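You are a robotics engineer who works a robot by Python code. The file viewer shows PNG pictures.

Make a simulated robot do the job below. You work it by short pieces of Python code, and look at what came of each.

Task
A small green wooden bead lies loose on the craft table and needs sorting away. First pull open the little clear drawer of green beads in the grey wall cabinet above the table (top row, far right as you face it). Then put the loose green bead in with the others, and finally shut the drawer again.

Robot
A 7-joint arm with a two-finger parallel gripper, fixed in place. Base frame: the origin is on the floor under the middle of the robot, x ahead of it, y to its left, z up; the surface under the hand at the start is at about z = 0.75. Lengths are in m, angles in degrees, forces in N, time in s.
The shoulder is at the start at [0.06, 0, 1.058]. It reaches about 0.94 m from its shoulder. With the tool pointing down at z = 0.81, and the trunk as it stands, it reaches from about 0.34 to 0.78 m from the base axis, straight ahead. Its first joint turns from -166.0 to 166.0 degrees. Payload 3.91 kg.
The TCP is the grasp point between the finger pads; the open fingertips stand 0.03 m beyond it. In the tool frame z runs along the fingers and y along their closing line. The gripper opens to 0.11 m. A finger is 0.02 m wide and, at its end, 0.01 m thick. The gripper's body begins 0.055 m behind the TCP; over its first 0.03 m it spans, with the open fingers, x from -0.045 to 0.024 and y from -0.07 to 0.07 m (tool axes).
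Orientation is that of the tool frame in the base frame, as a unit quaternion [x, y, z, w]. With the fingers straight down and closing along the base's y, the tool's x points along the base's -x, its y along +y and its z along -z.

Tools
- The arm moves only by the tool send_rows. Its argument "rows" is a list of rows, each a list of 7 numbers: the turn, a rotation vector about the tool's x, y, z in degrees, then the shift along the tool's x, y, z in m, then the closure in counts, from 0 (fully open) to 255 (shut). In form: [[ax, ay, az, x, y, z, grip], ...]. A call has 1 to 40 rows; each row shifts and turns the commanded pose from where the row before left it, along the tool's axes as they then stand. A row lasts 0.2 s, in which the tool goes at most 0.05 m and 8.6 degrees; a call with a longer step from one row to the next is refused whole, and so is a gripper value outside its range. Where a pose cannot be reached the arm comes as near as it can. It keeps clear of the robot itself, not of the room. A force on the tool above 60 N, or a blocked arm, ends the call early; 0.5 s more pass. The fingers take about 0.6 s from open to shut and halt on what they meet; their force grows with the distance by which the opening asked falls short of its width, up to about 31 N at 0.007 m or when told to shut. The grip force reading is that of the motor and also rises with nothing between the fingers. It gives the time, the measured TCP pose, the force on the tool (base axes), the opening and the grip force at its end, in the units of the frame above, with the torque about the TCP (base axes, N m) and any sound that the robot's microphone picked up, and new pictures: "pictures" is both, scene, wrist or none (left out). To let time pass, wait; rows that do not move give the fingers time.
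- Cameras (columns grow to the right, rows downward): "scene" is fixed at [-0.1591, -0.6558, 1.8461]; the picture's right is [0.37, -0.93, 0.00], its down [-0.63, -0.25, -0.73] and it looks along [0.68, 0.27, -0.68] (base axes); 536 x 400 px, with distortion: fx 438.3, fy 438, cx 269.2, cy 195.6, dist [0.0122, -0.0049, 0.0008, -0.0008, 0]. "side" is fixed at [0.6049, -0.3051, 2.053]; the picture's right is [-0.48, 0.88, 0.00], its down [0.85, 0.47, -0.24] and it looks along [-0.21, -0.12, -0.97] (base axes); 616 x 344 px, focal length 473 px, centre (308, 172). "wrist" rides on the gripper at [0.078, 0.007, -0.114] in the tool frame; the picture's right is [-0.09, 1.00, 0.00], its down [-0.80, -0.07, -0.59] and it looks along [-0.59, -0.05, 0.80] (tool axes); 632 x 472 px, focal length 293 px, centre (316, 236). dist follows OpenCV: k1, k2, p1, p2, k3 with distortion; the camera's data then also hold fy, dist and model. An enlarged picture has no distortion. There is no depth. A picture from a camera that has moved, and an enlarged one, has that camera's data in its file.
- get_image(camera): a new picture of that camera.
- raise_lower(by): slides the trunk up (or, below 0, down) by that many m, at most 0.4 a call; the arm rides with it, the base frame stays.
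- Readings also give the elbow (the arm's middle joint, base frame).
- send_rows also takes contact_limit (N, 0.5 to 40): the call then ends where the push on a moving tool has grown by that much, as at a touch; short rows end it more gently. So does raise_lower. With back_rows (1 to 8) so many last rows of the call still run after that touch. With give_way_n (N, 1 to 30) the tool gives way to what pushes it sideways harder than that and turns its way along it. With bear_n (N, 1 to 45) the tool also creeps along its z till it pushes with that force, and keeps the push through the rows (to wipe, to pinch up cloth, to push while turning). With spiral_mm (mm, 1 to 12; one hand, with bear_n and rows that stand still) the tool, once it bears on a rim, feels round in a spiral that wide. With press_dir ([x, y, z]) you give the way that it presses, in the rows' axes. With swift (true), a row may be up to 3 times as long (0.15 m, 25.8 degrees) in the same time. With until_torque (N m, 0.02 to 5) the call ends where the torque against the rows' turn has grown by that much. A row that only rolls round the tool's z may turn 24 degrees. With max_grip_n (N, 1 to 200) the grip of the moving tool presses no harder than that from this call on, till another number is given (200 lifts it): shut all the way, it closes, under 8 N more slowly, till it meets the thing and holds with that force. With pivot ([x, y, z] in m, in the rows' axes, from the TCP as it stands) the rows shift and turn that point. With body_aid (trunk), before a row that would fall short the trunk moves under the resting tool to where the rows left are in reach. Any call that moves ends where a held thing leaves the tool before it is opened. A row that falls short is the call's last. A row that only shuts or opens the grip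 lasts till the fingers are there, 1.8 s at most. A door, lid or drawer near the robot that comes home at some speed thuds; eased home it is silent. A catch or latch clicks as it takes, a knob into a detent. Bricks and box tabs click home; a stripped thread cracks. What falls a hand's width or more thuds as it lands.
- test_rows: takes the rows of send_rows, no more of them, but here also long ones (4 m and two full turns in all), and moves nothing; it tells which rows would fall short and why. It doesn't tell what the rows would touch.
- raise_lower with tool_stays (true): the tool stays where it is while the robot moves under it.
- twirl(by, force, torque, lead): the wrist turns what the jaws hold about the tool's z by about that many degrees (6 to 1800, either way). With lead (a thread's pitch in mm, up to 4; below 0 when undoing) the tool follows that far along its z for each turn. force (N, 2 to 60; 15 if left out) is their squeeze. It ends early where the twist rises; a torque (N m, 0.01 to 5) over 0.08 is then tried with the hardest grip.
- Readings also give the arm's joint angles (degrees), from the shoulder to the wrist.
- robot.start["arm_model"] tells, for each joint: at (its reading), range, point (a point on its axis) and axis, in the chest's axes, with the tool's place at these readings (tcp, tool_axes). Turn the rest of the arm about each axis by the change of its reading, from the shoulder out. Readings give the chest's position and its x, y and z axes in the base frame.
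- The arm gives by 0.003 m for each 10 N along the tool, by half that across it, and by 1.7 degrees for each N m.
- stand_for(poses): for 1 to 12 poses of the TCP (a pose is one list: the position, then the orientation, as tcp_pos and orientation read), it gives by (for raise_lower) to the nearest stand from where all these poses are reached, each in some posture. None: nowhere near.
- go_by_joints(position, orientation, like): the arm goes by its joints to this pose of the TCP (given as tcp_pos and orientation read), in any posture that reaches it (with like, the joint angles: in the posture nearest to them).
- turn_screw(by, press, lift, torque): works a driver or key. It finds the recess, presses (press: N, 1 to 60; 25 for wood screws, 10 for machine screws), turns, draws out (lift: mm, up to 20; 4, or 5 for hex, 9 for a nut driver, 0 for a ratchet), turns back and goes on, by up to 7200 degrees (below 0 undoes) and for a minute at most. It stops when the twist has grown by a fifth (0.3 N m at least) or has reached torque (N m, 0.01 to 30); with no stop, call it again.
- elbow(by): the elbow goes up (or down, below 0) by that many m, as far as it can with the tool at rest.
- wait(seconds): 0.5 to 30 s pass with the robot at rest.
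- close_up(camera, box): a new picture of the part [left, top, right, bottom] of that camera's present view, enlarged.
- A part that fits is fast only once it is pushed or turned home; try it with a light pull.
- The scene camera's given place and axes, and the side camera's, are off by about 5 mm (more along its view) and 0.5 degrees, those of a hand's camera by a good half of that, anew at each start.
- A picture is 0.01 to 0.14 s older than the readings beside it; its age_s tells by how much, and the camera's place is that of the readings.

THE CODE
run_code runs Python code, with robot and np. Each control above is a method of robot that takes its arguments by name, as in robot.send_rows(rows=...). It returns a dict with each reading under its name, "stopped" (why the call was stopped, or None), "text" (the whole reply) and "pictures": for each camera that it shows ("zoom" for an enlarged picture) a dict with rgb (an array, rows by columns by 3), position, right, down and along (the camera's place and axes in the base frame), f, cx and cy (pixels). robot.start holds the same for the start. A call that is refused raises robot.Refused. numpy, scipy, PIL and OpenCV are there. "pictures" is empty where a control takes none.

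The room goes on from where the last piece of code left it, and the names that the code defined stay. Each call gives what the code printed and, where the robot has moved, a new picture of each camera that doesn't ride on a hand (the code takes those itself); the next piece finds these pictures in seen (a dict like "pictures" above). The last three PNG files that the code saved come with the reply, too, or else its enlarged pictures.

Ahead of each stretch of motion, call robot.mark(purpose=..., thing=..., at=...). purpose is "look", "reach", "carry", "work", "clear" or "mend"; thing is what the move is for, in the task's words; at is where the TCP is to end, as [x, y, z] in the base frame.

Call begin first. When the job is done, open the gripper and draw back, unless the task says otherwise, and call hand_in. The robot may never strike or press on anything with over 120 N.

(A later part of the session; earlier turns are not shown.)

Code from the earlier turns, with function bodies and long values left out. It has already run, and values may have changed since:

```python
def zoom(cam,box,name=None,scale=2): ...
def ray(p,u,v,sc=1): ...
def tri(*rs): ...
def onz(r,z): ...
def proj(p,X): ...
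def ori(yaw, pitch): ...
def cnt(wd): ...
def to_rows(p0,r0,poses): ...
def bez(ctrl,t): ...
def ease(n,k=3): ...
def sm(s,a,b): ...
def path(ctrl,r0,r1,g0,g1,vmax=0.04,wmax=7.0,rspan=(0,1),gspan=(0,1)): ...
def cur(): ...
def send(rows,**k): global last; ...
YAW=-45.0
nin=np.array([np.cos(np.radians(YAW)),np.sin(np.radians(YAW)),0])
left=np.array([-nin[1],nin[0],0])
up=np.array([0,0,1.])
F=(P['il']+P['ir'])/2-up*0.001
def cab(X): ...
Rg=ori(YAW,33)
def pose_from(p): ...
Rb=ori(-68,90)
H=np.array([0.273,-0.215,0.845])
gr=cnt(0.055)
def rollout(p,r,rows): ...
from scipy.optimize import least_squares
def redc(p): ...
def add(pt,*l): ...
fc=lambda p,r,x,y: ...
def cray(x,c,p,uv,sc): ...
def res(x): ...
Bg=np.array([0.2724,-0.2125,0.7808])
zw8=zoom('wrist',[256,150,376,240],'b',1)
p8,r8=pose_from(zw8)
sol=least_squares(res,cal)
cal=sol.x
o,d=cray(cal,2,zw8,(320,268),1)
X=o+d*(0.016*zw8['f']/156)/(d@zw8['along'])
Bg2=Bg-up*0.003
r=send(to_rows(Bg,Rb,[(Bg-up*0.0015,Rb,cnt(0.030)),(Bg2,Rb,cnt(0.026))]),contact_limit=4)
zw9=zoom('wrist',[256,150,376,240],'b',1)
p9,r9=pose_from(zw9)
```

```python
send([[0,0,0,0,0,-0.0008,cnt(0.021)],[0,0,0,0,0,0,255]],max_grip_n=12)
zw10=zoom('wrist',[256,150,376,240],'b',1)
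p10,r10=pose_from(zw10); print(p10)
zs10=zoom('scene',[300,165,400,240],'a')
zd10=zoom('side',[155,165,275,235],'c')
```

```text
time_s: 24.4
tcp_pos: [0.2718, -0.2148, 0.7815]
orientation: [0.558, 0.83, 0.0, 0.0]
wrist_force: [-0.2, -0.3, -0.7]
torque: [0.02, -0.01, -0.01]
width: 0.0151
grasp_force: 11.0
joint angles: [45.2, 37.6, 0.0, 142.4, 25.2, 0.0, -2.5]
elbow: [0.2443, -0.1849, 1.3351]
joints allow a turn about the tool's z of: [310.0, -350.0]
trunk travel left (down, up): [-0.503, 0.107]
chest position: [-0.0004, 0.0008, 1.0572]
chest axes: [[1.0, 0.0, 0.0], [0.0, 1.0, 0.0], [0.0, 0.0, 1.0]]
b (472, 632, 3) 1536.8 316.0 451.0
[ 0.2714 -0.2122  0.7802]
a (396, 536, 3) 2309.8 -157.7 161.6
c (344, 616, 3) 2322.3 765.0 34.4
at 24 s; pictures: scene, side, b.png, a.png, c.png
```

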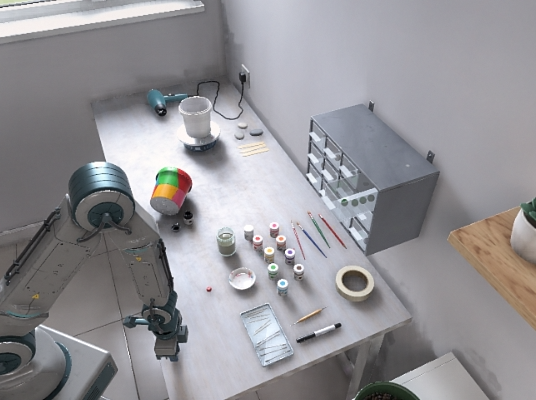

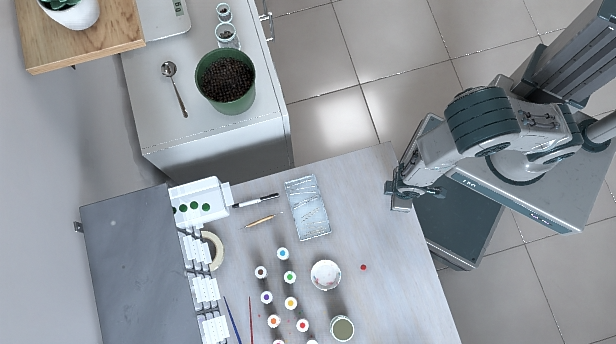

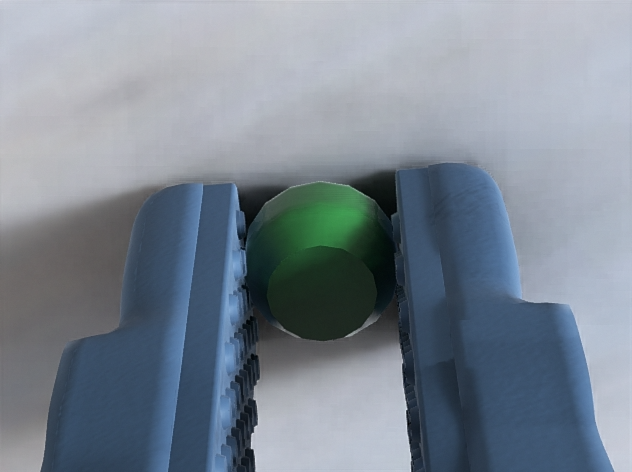

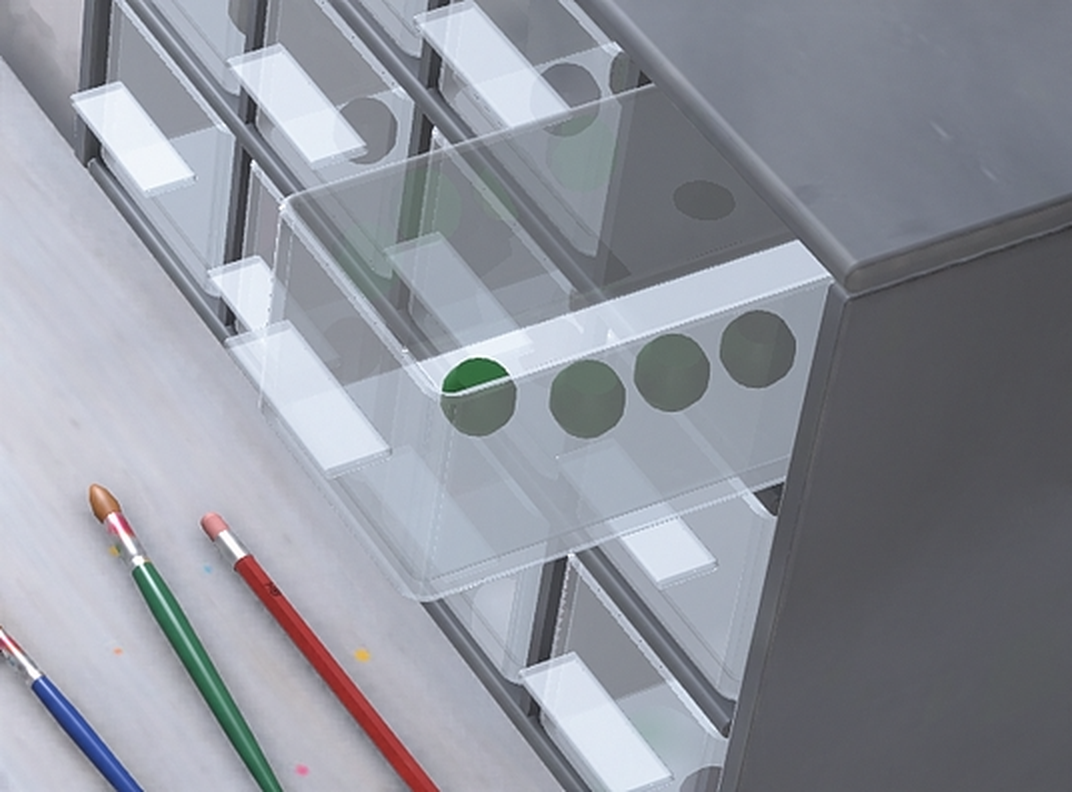

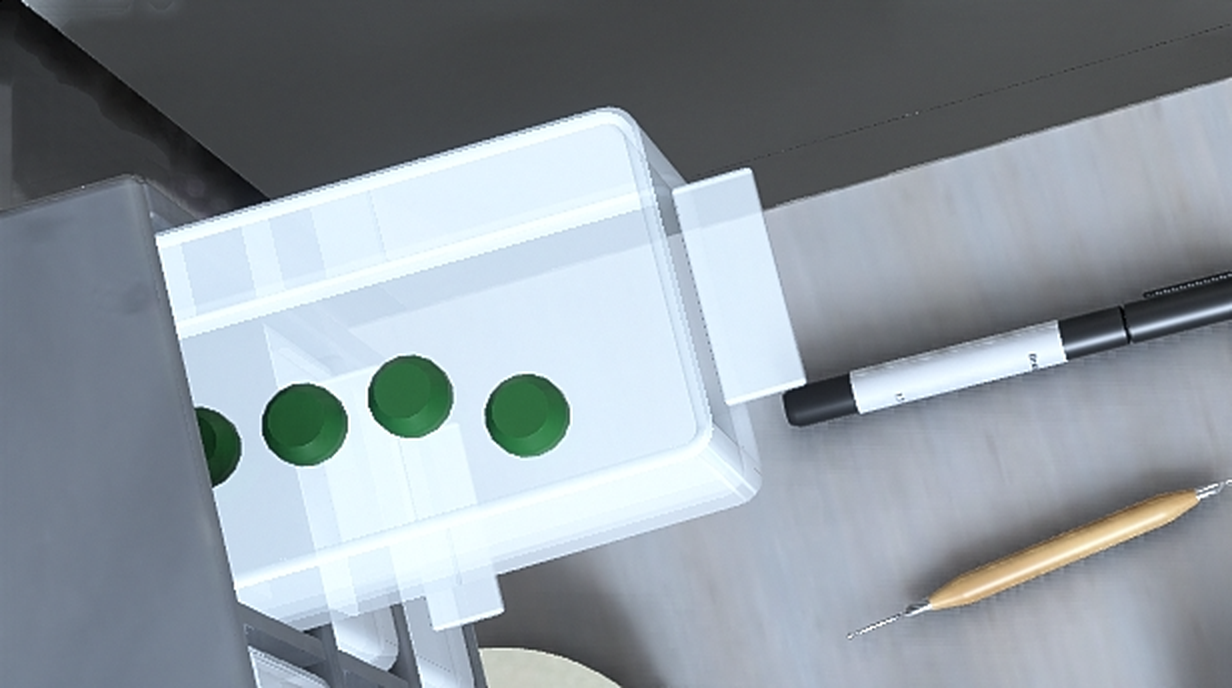

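```python
def uncab(n,l,z): return F+nin*n+left*l+up*z
Rp=ori(YAW,55); bt=np.array([0,0,0.0235])
A=uncab(-0.064,-0.001,0.05)-Rp.apply(bt)
D=uncab(-0.045,-0.001,-0.006)-Rp.apply(bt)
ps=np.array([0.2720,-0.2124,0.7803])
rows=path([ps,ps+up*0.22+nin*0.005,A-nin*0.2+up*0.05,A],Rb,Rp,255,255,vmax=0.042,rspan=(0.05,0.85))
for p,r_ in rollout(ps,Rb,rows): print(cab(p+r_.apply([0.0096,0,0.03])),p)
t=robot.test_rows(rows=rows+to_rows(A,Rp,[(D,Rp,255)]))['text']; print(t)
if t.startswith('every'):
    robot.mark(purpose='carry',thing='loose green bead',at=D.tolist())
    send(rows)
    zs11=zoom('scene',[300,140,400,230],'a')
    zd11=zoom('side',[155,165,275,235],'b')
    zw11=zoom('wrist',[186,80,446,275],'c')
    print(cab(pose_from(zw11)[0]),cab(A))
```

```text
[-0.5028  0.044  -0.4242] [ 0.2724 -0.2128  0.7941]
[-0.5001  0.0435 -0.3968] [ 0.2739 -0.215   0.8216]
[-0.4922  0.042  -0.3563] [ 0.2781 -0.2209  0.8623]
[-0.4807  0.0399 -0.3165] [ 0.2843 -0.2295  0.9024]
[-0.4662  0.0372 -0.2777] [ 0.2921 -0.2404  0.9415]
[-0.449   0.0342 -0.2397] [ 0.3014 -0.2534  0.9797]
[-0.4293  0.0309 -0.2028] [ 0.3123 -0.2682  1.0168]
[-0.4073  0.0274 -0.167 ] [ 0.3245 -0.2848  1.0528]
[-0.3831  0.0238 -0.1325] [ 0.3381 -0.303   1.0873]
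[-0.3566  0.0202 -0.0993] [ 0.3533 -0.3229  1.1204]
[-0.328   0.0165 -0.068 ] [ 0.3699 -0.3444  1.1516]
[-0.2971  0.013  -0.0387] [ 0.3883 -0.3675  1.1806]
[-0.2639  0.0095 -0.0122] [ 0.4084 -0.3924  1.2069]
[-0.2283  0.0063  0.0108] [ 0.4306 -0.419   1.2295]
[-0.1902  0.0034  0.029 ] [ 0.4548 -0.4473  1.2475]
[-0.1502  0.0011  0.0408] [ 0.4812 -0.477   1.2592]
[-0.1091 -0.0005  0.0446] [ 0.5092 -0.5071  1.2629]
[-0.0816 -0.0009  0.042 ] [ 0.5282 -0.5269  1.2604]
[-0.0681 -0.001   0.0392] [ 0.5378 -0.5365  1.2576]
every row is in reach
time_s: 28.7
tcp_pos: [0.5375, -0.5356, 1.2582]
orientation: [0.365, 0.881, -0.114, 0.278]
wrist_force: [0.8, -0.1, 0.0]
torque: [-0.02, -0.01, -0.01]
width: 0.0151
grasp_force: 11.1
joint angles: [38.2, 38.7, -26.1, 44.5, 23.4, 65.1, -12.3]
elbow: [0.2578, -0.1745, 1.3338]
joints allow a turn about the tool's z of: [190.0, -170.0]
trunk travel left (down, up): [-0.503, 0.107]
chest position: [-0.0005, 0.001, 1.0572]
chest axes: [[1.0, 0.0, 0.0001], [0.0, 1.0, -0.0001], [-0.0001, 0.0001, 1.0]]
a (396, 536, 3) 1925.9 -87.0 244.3
b (344, 616, 3) 2322.3 765.0 34.4
c (472, 632, 3) 709.3 316.0 377.6
[-0.0761 -0.0014  0.0688] [-0.0775 -0.001   0.0693]
at 29 s; pictures: scene, side, a.png, b.png, c.png
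```

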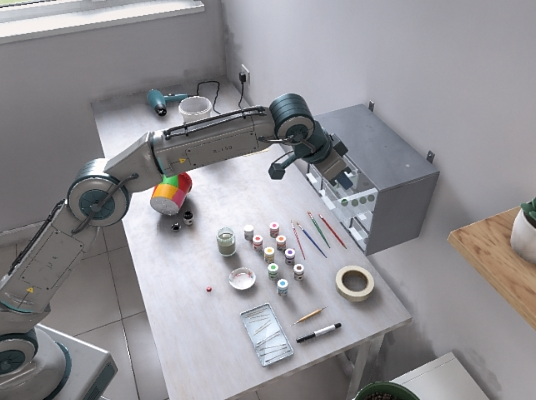

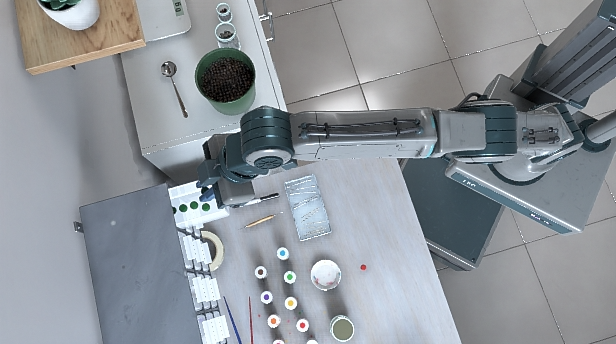

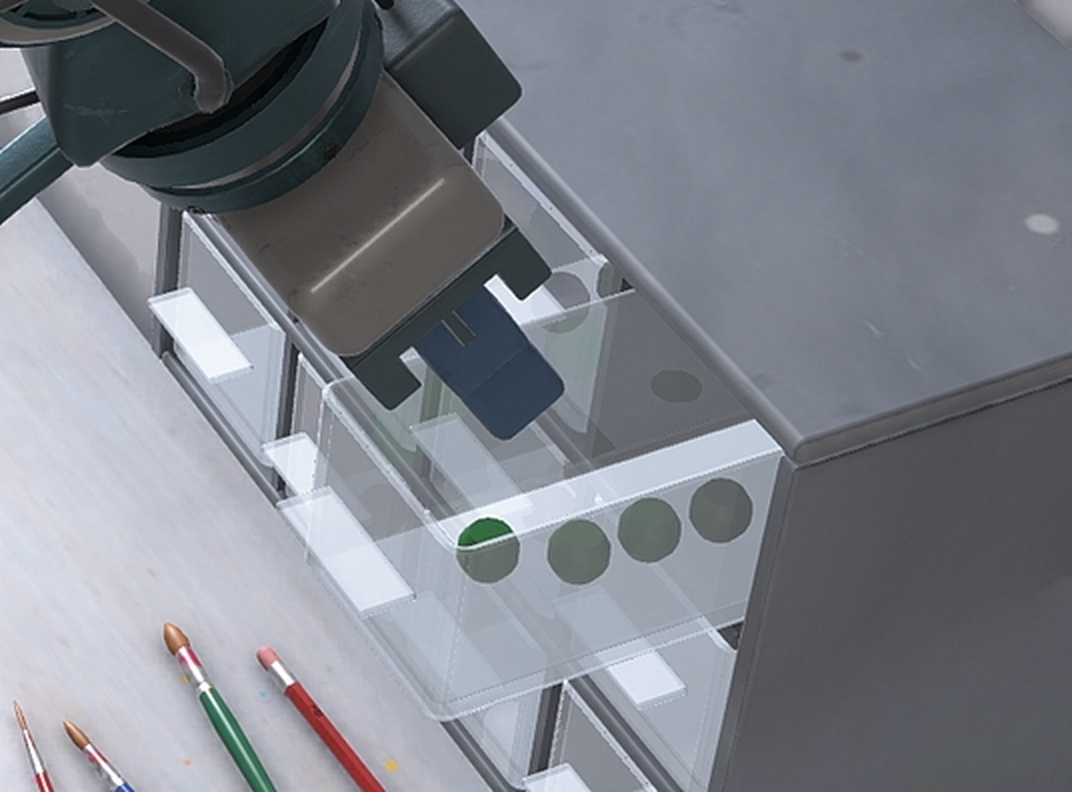

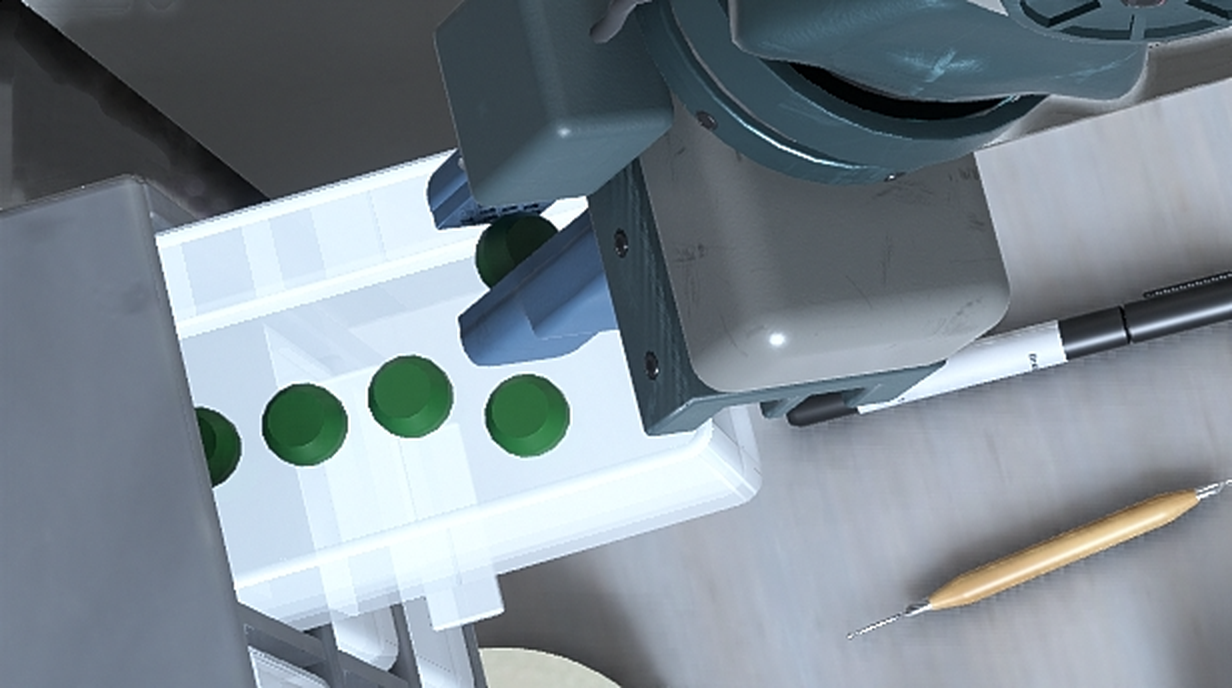

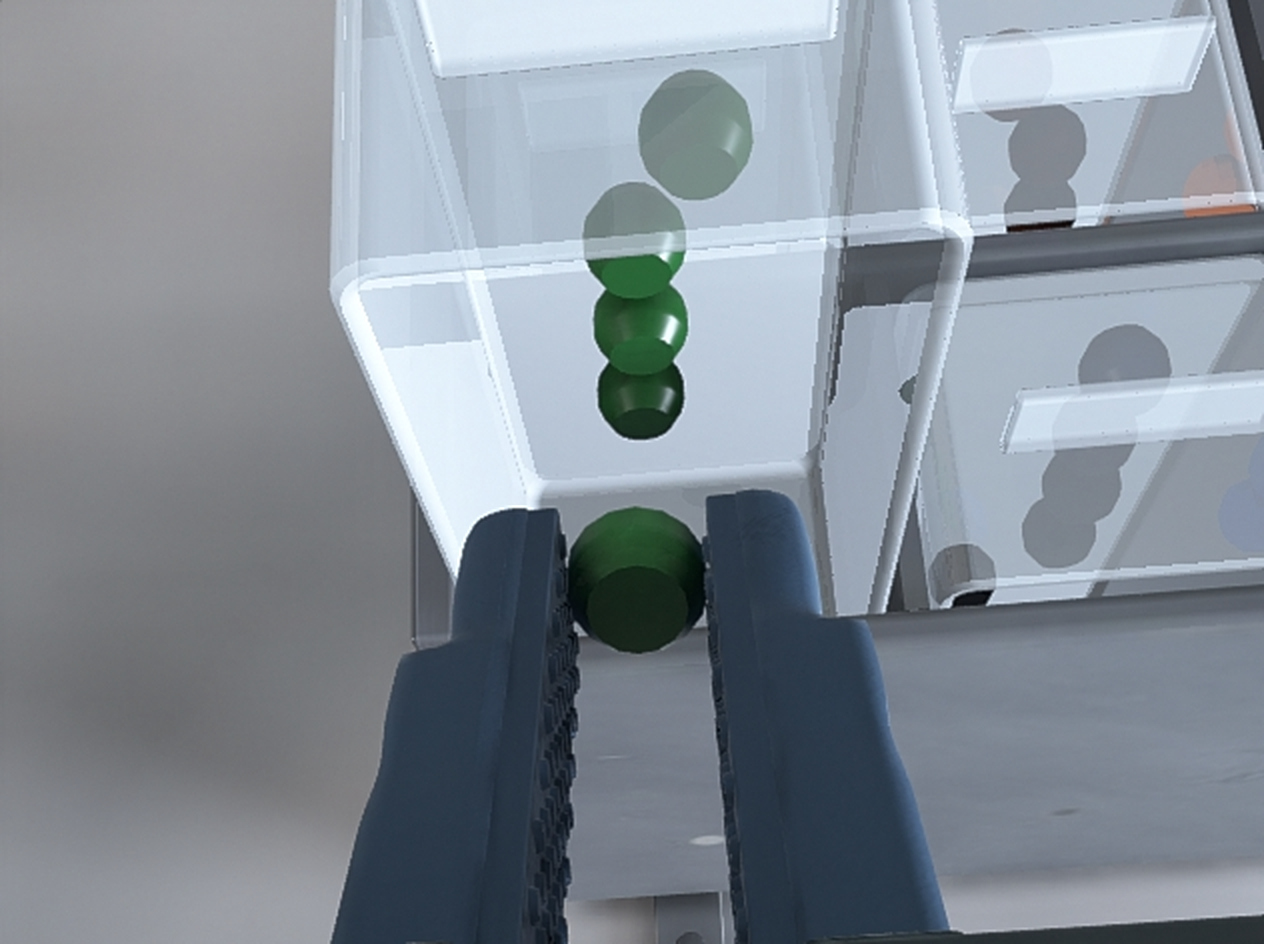

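```python
q=[cab(onz(cray(cal,2,zw11,uv,2),F[2]+0.021)) for uv in ((335,300),(972,245),(650,252))]; print(q)
lc=(q[0][1]+q[1][1])/2; print(lc)
if abs(lc-0.001)<0.003:
    D=uncab(-0.046,lc-0.0015,-0.006)-Rp.apply(bt)
    robot.mark(purpose='carry',thing='loose green bead',at=D.tolist())
    send(path([A,D],Rp,Rp,255,255,vmax=0.005),contact_limit=4)
    zs12=zoom('scene',[300,165,400,240],'a')
    zd12=zoom('side',[155,165,275,235],'b')
    zw12=zoom('wrist',[216,120,416,270],'c')
    print(cab(pose_from(zw12)[0]),cab(D))
```

```text
[array([-0.0823, -0.0303,  0.021 ]), array([-0.0822,  0.0355,  0.021 ]), array([-0.0855,  0.0028,  0.021 ])]
0.002604369955693889
time_s: 31.9
tcp_pos: [0.5513, -0.5468, 1.2025]
orientation: [0.365, 0.881, -0.114, 0.278]
wrist_force: [0.5, 0.0, 0.1]
torque: [0.03, 0.01, 0.01]
width: 0.0151
grasp_force: 10.5
joint angles: [37.4, 40.5, -25.1, 50.5, 23.8, 57.4, -13.6]
elbow: [0.2655, -0.1787, 1.3248]
joints allow a turn about the tool's z of: [200.0, -170.0]
trunk travel left (down, up): [-0.503, 0.107]
chest position: [-0.0003, 0.0007, 1.0572]
chest axes: [[1.0, 0.0, -0.0001], [0.0, 1.0, 0.0002], [0.0001, -0.0002, 1.0]]
a (396, 536, 3) 2309.8 -157.7 161.6
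b (344, 616, 3) 2322.3 765.0 34.4
c (472, 632, 3) 922.1 316.0 365.0
[-0.0592  0.0004  0.015 ] [-0.0595  0.0011  0.0133]
at 32 s; pictures: scene, side, a.png, b.png, c.png
```

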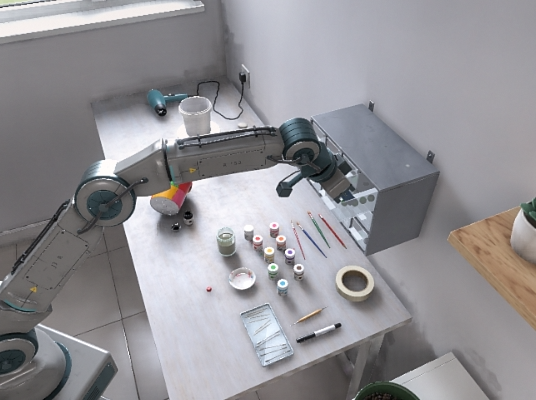

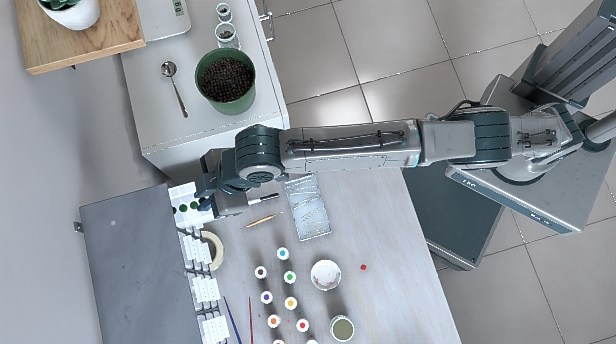

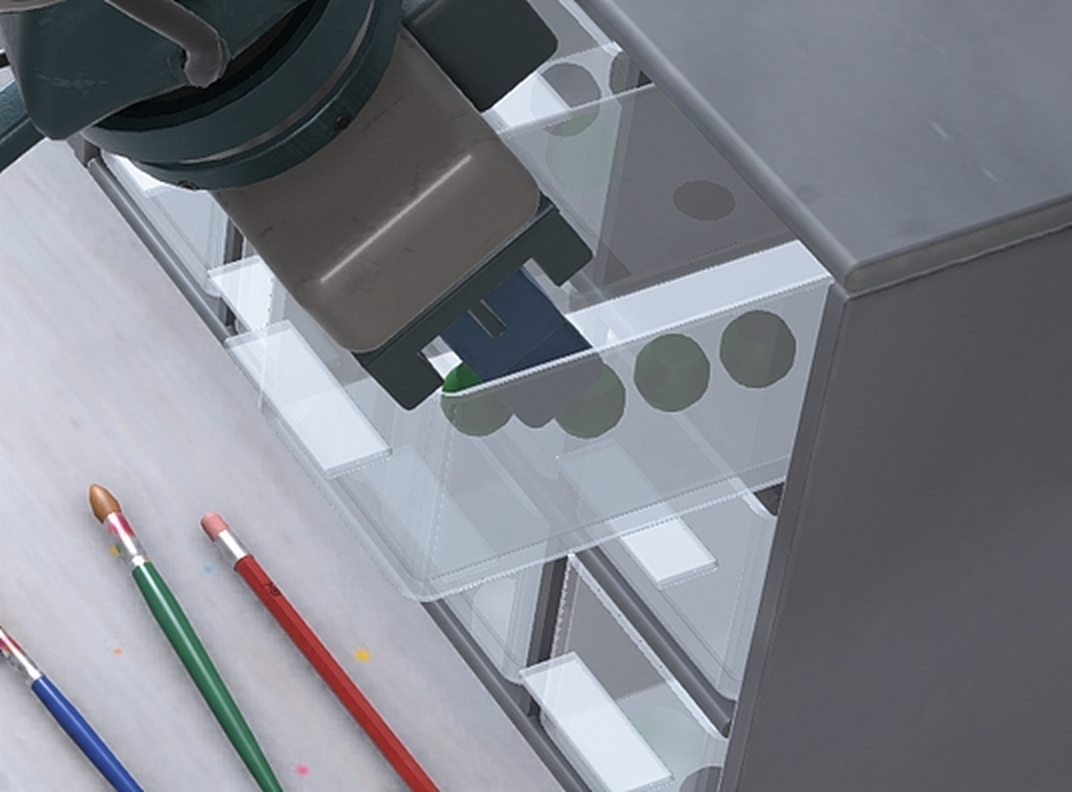

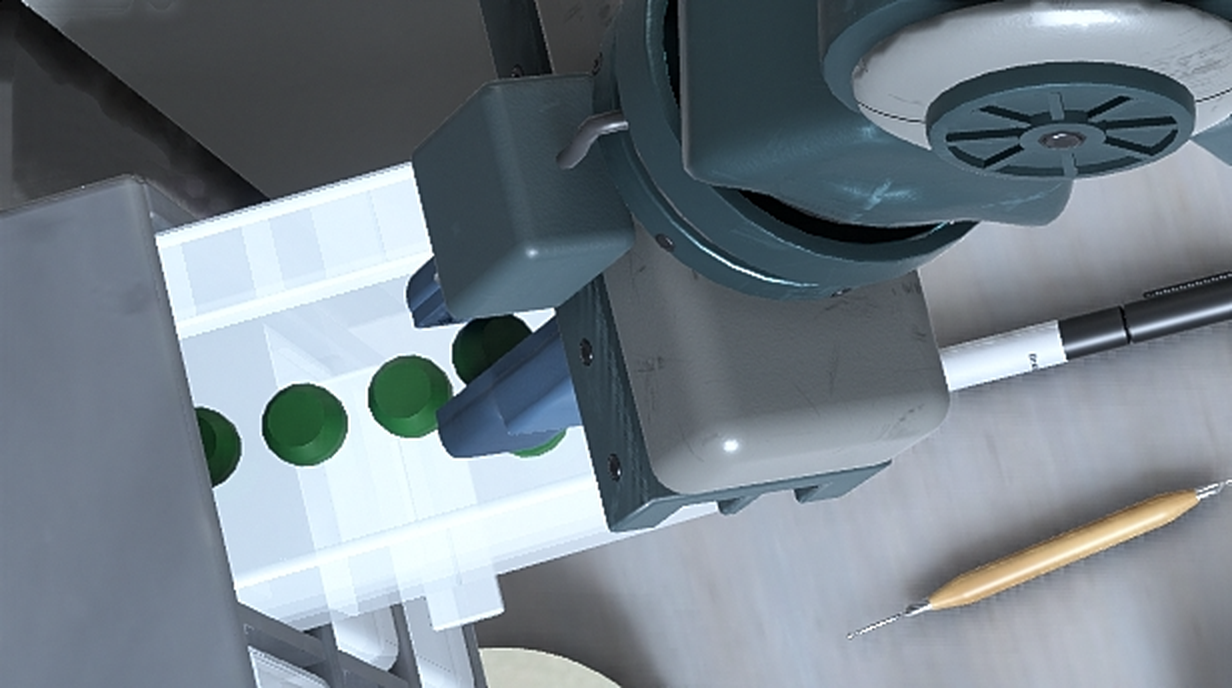

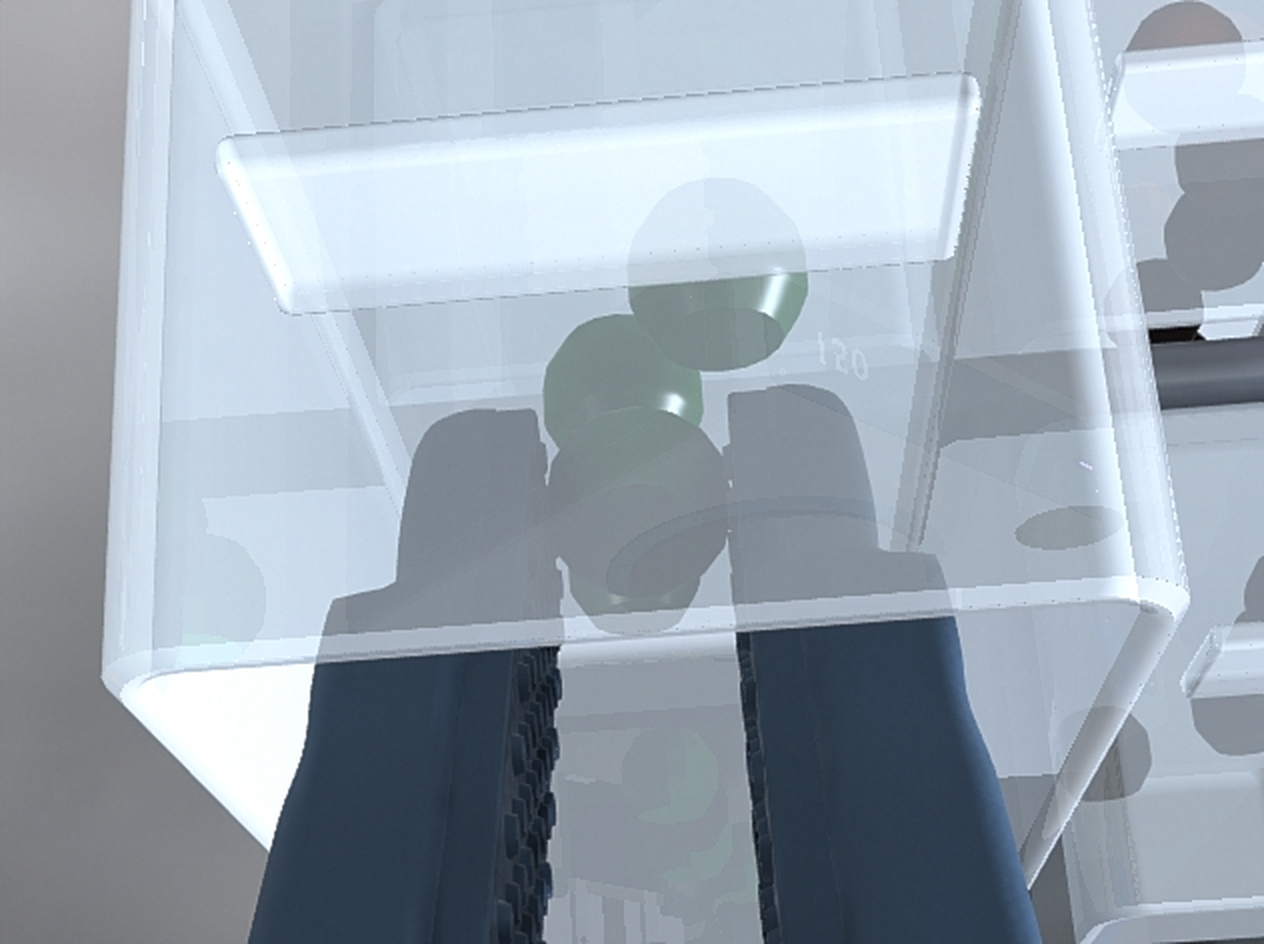

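```python
go=round(cnt(0.022))
robot.mark(purpose='clear',thing='loose green bead',at=D.tolist())
send([[0,0,0,0,0,0,go]]*2)
zs13=zoom('scene',[300,165,400,240],'a')
zd13=zoom('side',[155,165,275,235],'b')
zw13=zoom('wrist',[216,120,416,270],'c')
```

```text
time_s: 32.6
tcp_pos: [0.5519, -0.5466, 1.2034]
orientation: [0.365, 0.881, -0.114, 0.278]
wrist_force: [-0.4, 0.1, 0.6]
mean force: [0.1, 0.04, 0.26]
torque: [-0.01, 0.0, 0.0]
width: 0.0241
grasp_force: 0.1
joint angles: [37.4, 40.6, -25.1, 50.2, 23.8, 57.7, -13.5]
elbow: [0.2631, -0.1799, 1.3275]
joints allow a turn about the tool's z of: [200.0, -170.0]
trunk travel left (down, up): [-0.503, 0.107]
chest position: [-0.0003, 0.0007, 1.0572]
chest axes: [[1.0, 0.0, -0.0001], [0.0, 1.0, 0.0001], [0.0001, -0.0001, 1.0]]
a (396, 536, 3) 2309.8 -157.7 161.6
b (344, 616, 3) 2322.3 765.0 34.4
c (472, 632, 3) 922.1 316.0 365.0
at 33 s; pictures: scene, side, a.png, b.png, c.png
```

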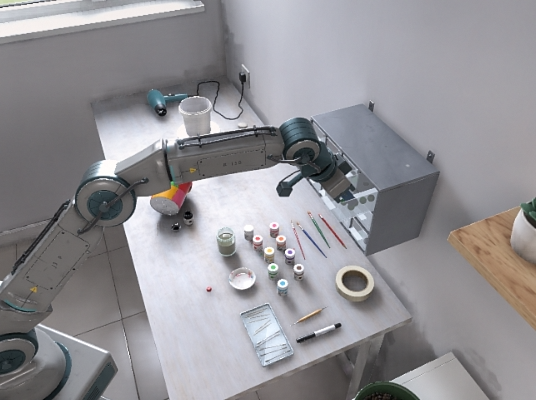

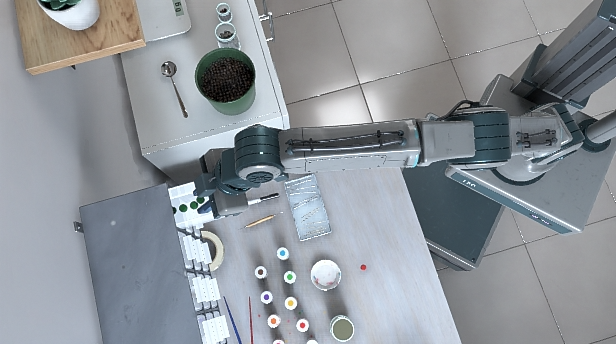

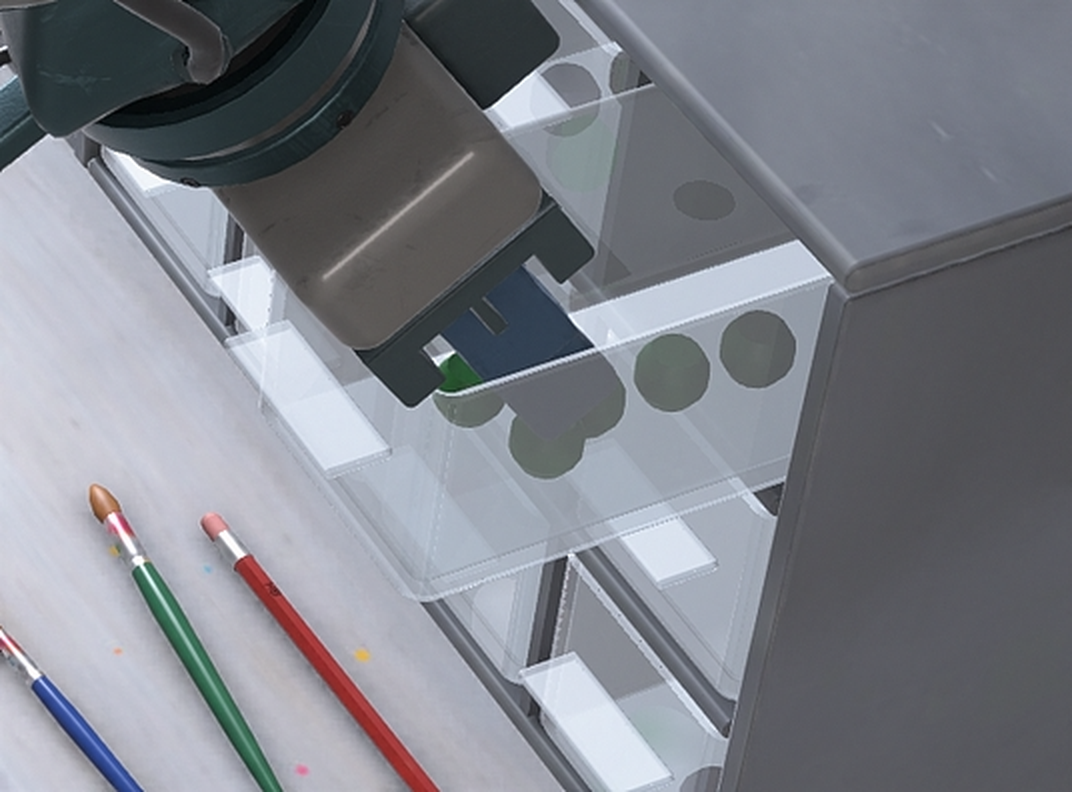

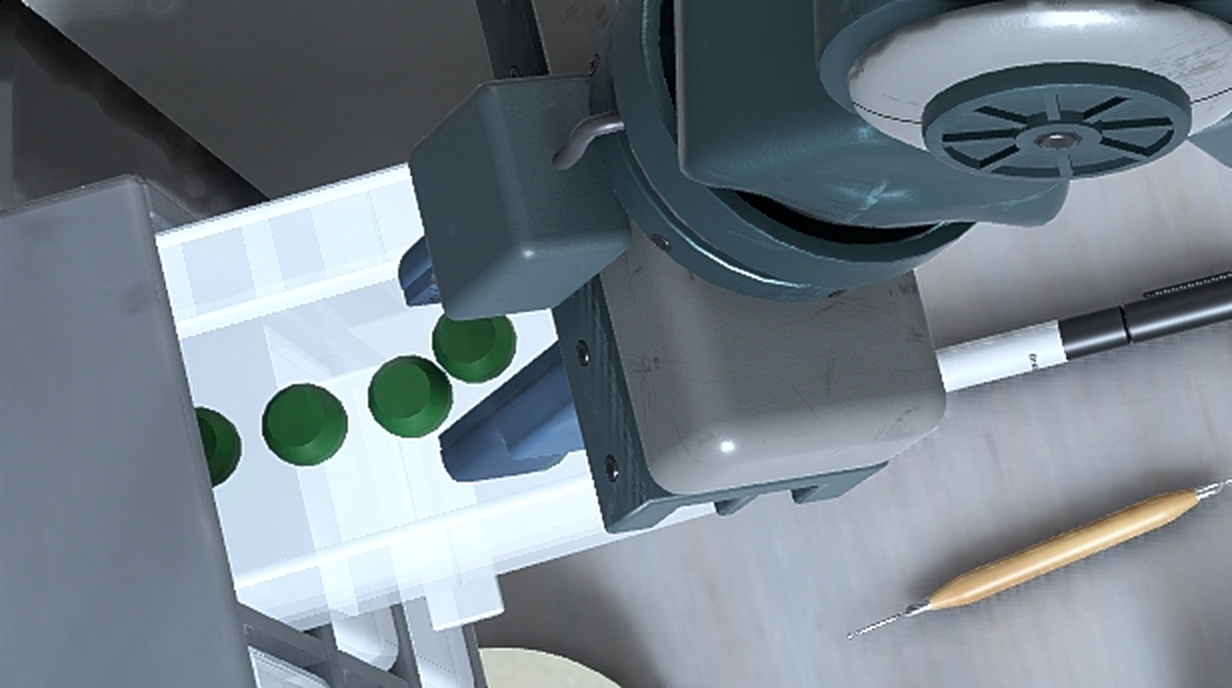

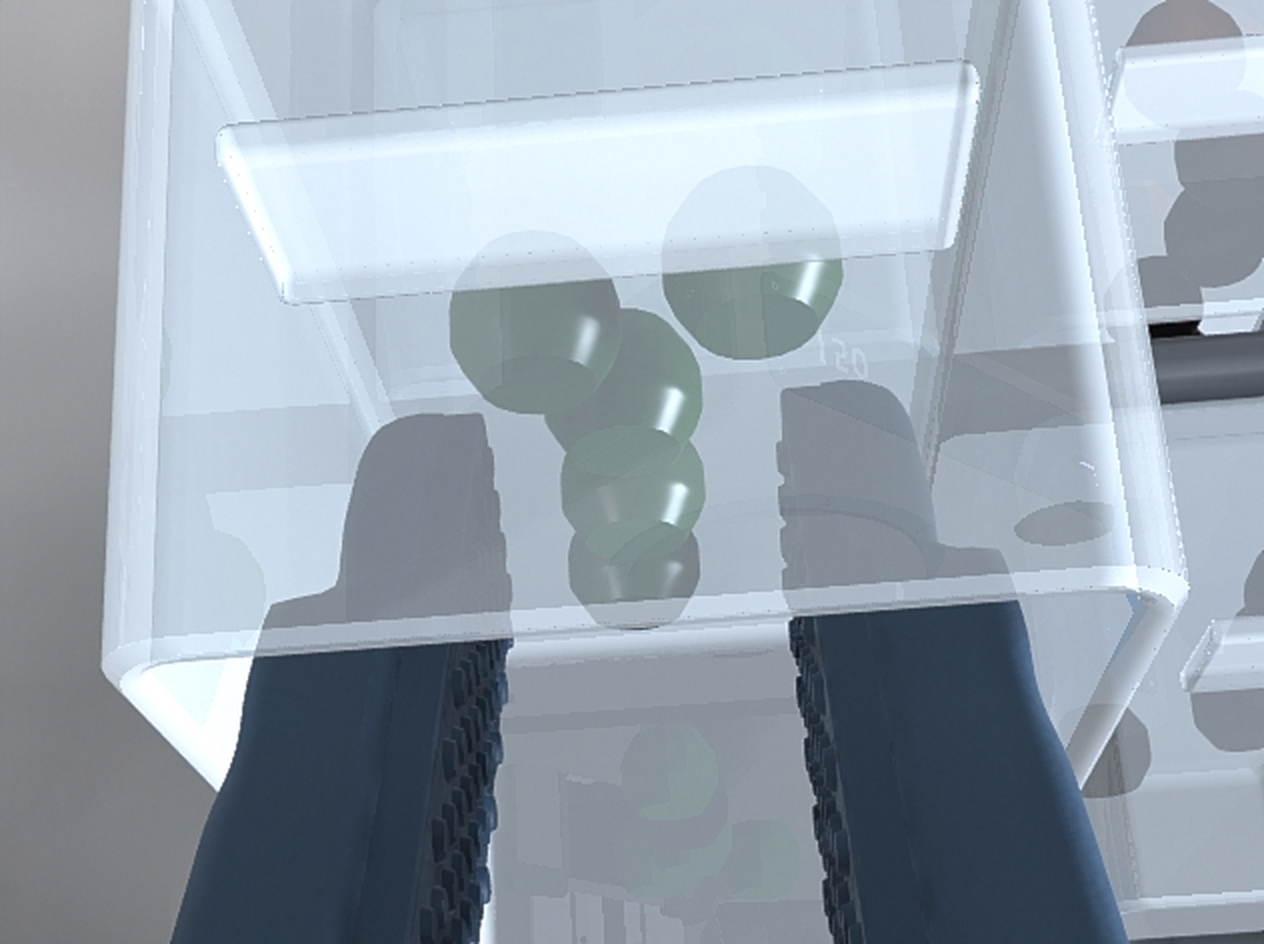

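```python
tt=np.array([0,0,0.03])
Q=uncab(-0.119,0.0018,-0.002)-Rg.apply(tt)
ctrl=[D,D+up*0.085-nin*0.02,Q+up*0.085-nin*0.01,Q-nin*0.025+up*0.01,Q]
rows=path(ctrl,Rp,Rg,go,255,vmax=0.016,rspan=(0.3,0.95),gspan=(0.35,0.85))
ob=[uncab(n,0,z) for n in(-0.09,-0.085) for z in np.linspace(-0.037,0.0215,30)]+[uncab(n,0,-0.001) for n in np.linspace(-0.105,-0.09,10)]
cl=[]
for p,r_ in rollout(D,Rp,rows):
    t_=r_.inv().apply(np.array(ob)-p); dx=np.maximum(np.abs(t_[:,0])-0.01,0); dz=np.maximum(t_[:,2]-0.03,0)
    cl.append(np.hypot(dx,dz).min()); print(cab(p+r_.apply(tt)),round(cl[-1],4))
t=robot.test_rows(rows=rows)['text']; print(t)
if t.startswith('every') and min(cl)>0.008:
    robot.mark(purpose='reach',thing='drawer of green beads',at=Q.tolist())
    send(rows)
    zs14=zoom('scene',[300,165,400,240],'a')
    zd14=zoom('side',[155,165,275,235],'b')
    zw14=zoom('wrist',[216,120,416,270],'c')
    print(cab(pose_from(zw14)[0]),cab(Q))
```

```text
[-0.0436  0.0011 -0.0062] 0.008
[-0.0468  0.0011  0.0038] 0.0111
[-0.0534  0.0011  0.0182] 0.014
[-0.0624  0.0012  0.0312] 0.0141
[-0.0734  0.0013  0.0423] 0.0152
[-0.0866  0.0014  0.0498] 0.0224
[-0.1009  0.0015  0.0517] 0.0296
[-0.114   0.0016  0.0471] 0.035
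[-0.1237  0.0017  0.0374] 0.036
[-0.1289  0.0018  0.0243] 0.0343
[-0.1285  0.0018  0.0097] 0.0255
[-0.1234  0.0018  0.0009] 0.0164
[-0.119   0.0018 -0.002 ] 0.0112
every row is in reach
time_s: 35.7
tcp_pos: [0.4931, -0.4864, 1.2031]
orientation: [0.336, 0.812, -0.181, 0.442]
wrist_force: [-0.6, -0.3, -1.5]
torque: [0.0, -0.01, -0.01]
width: 0.0
grasp_force: 16.4
joint angles: [39.1, 16.3, -12.8, 96.4, 35.9, 12.7, -35.6]
elbow: [0.1649, -0.0954, 1.4113]
joints allow a turn about the tool's z of: [230.0, -220.0]
trunk travel left (down, up): [-0.503, 0.107]
chest position: [-0.0002, 0.0008, 1.0572]
chest axes: [[1.0, 0.0, -0.0002], [0.0, 1.0, 0.0], [0.0002, 0.0, 1.0]]
a (396, 536, 3) 2309.8 -157.7 161.6
b (344, 616, 3) 2322.3 765.0 34.4
c (472, 632, 3) 922.1 316.0 365.0
[-0.1439  0.0028  0.0151] [-0.1442  0.0018  0.0143]
at 36 s; pictures: scene, side, a.png, b.png, c.png
```

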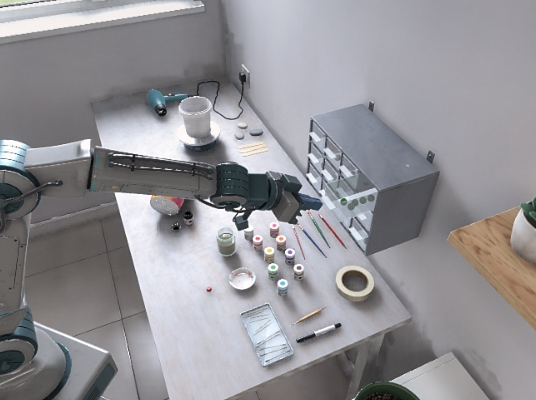

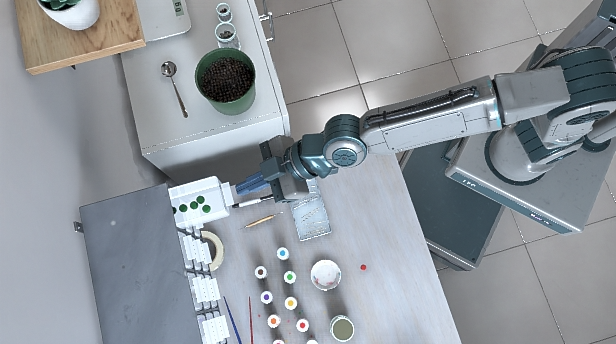

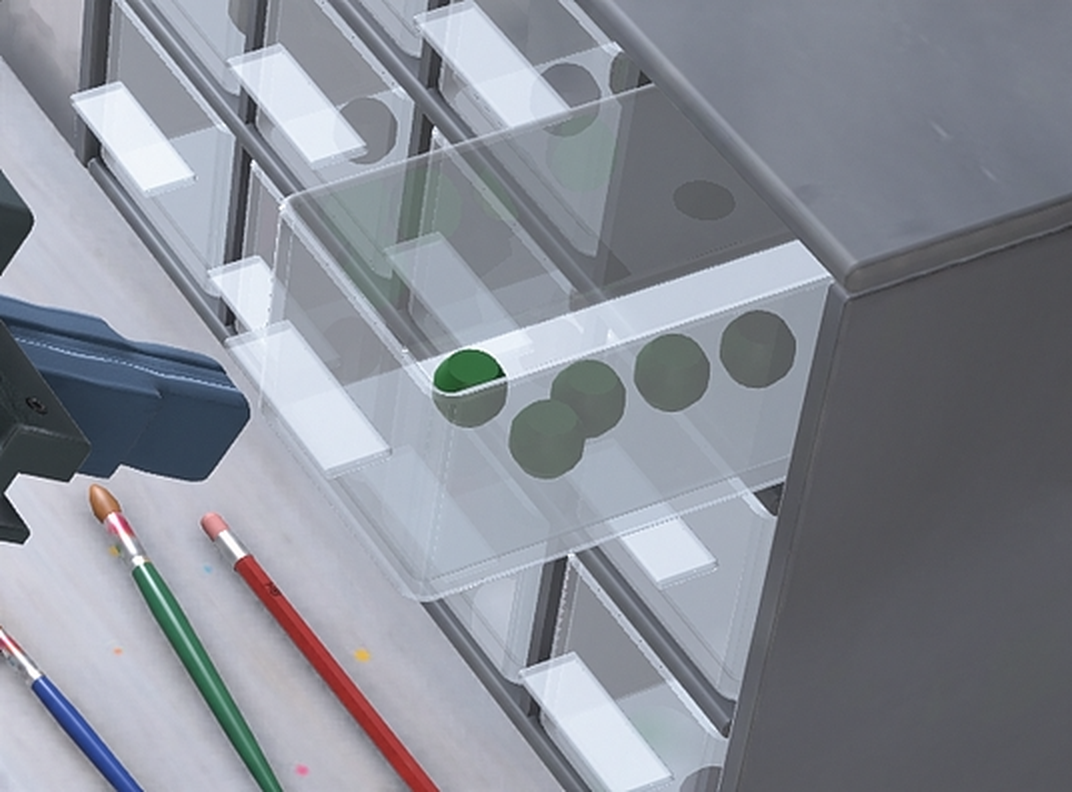

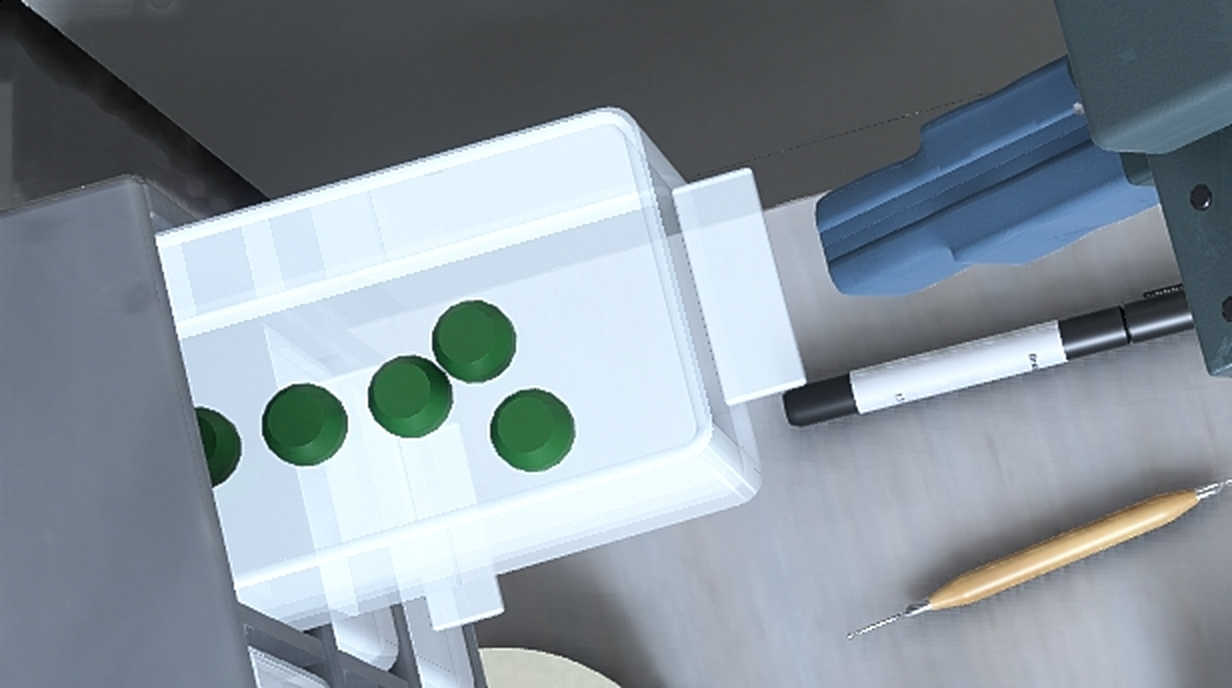

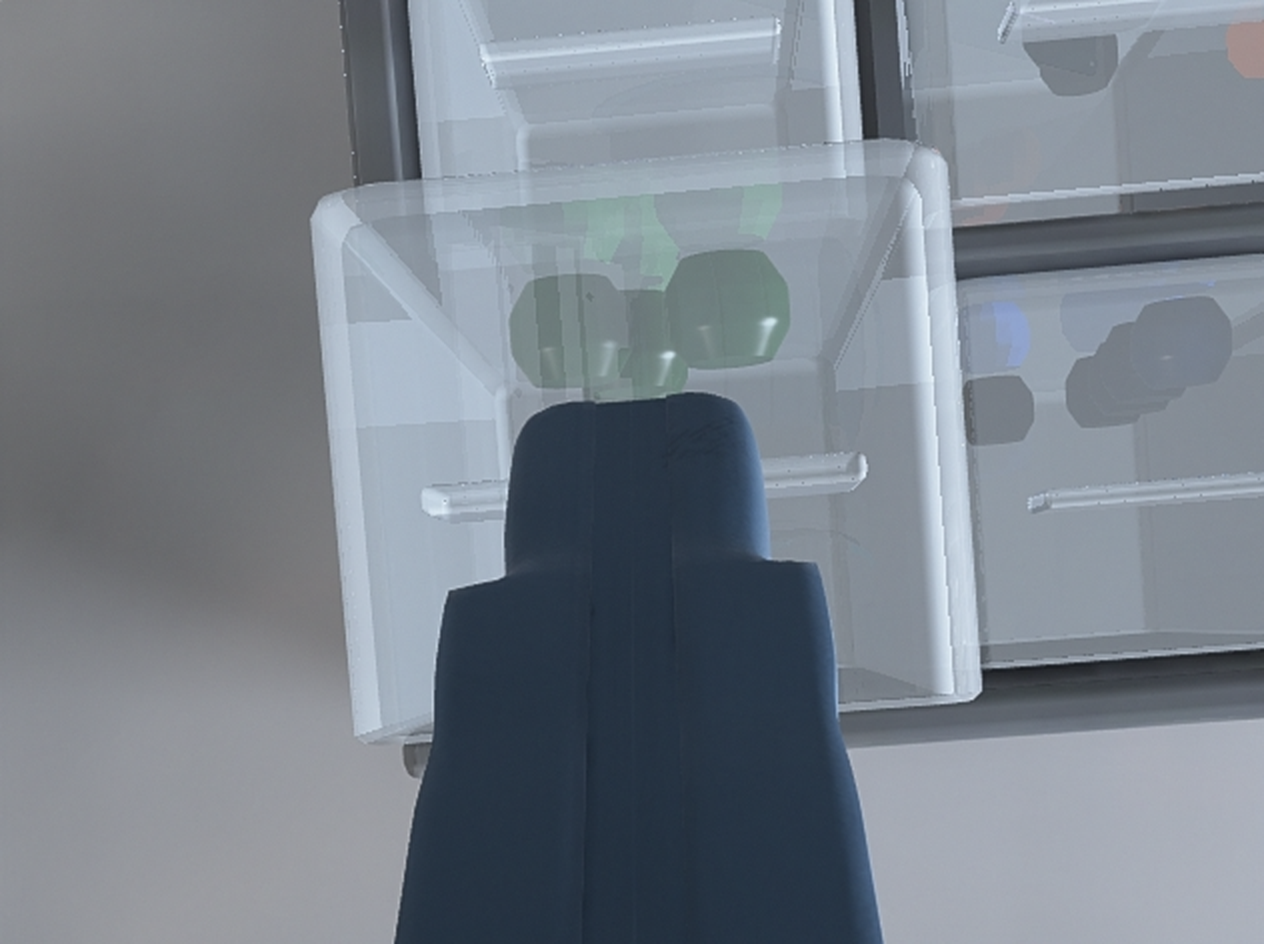

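```python
ns=list(np.arange(-0.116,-0.0255,0.005))+[-0.022,-0.019,-0.0165,-0.0145,-0.013,-0.0115,-0.010]
poses=[(uncab(n,0.0018,-0.0025)-Rg.apply(tt),Rg,255) for n in ns]
robot.mark(purpose='work',thing='drawer of green beads',at=poses[-3][0].tolist())
send(to_rows(Q,Rg,poses),contact_limit=6)
zs15=zoom('scene',[335,160,405,212],'a')
zd15=zoom('side',[150,175,240,240],'b')
zw15=zoom('wrist',[216,120,416,270],'c')
p15,r15=pose_from(zw15); print(cab(p15+r15.apply(tt)))
```

```text
time_s: 41.6
tcp_pos: [0.5689, -0.5616, 1.2044]
orientation: [0.336, 0.811, -0.182, 0.442]
wrist_force: [-1.2, 1.5, 1.3]
torque: [0.01, 0.02, 0.02]
width: 0.0
grasp_force: 16.3
joint angles: [38.0, 33.5, -17.9, 70.6, 33.4, 22.4, -27.3]
elbow: [0.2415, -0.1588, 1.354]
joints allow a turn about the tool's z of: [220.0, -210.0]
trunk travel left (down, up): [-0.503, 0.107]
chest position: [-0.0006, 0.0012, 1.0572]
chest axes: [[1.0, 0.0002, 0.0002], [-0.0002, 1.0, -0.0003], [-0.0002, 0.0003, 1.0]]
heard: click
stopped in row 26: the force on the tool changed by as much as was asked; the commanded pose now lies on the row's line, as far along as the tool got
a (396, 536, 3) 3332.0 -498.1 271.0
b (344, 616, 3) 2501.0 906.0 -15.9
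c (472, 632, 3) 922.1 316.0 365.0
[-0.0124  0.0015  0.0002]
at 42 s; pictures: scene, side, a.png, b.png, c.png
```

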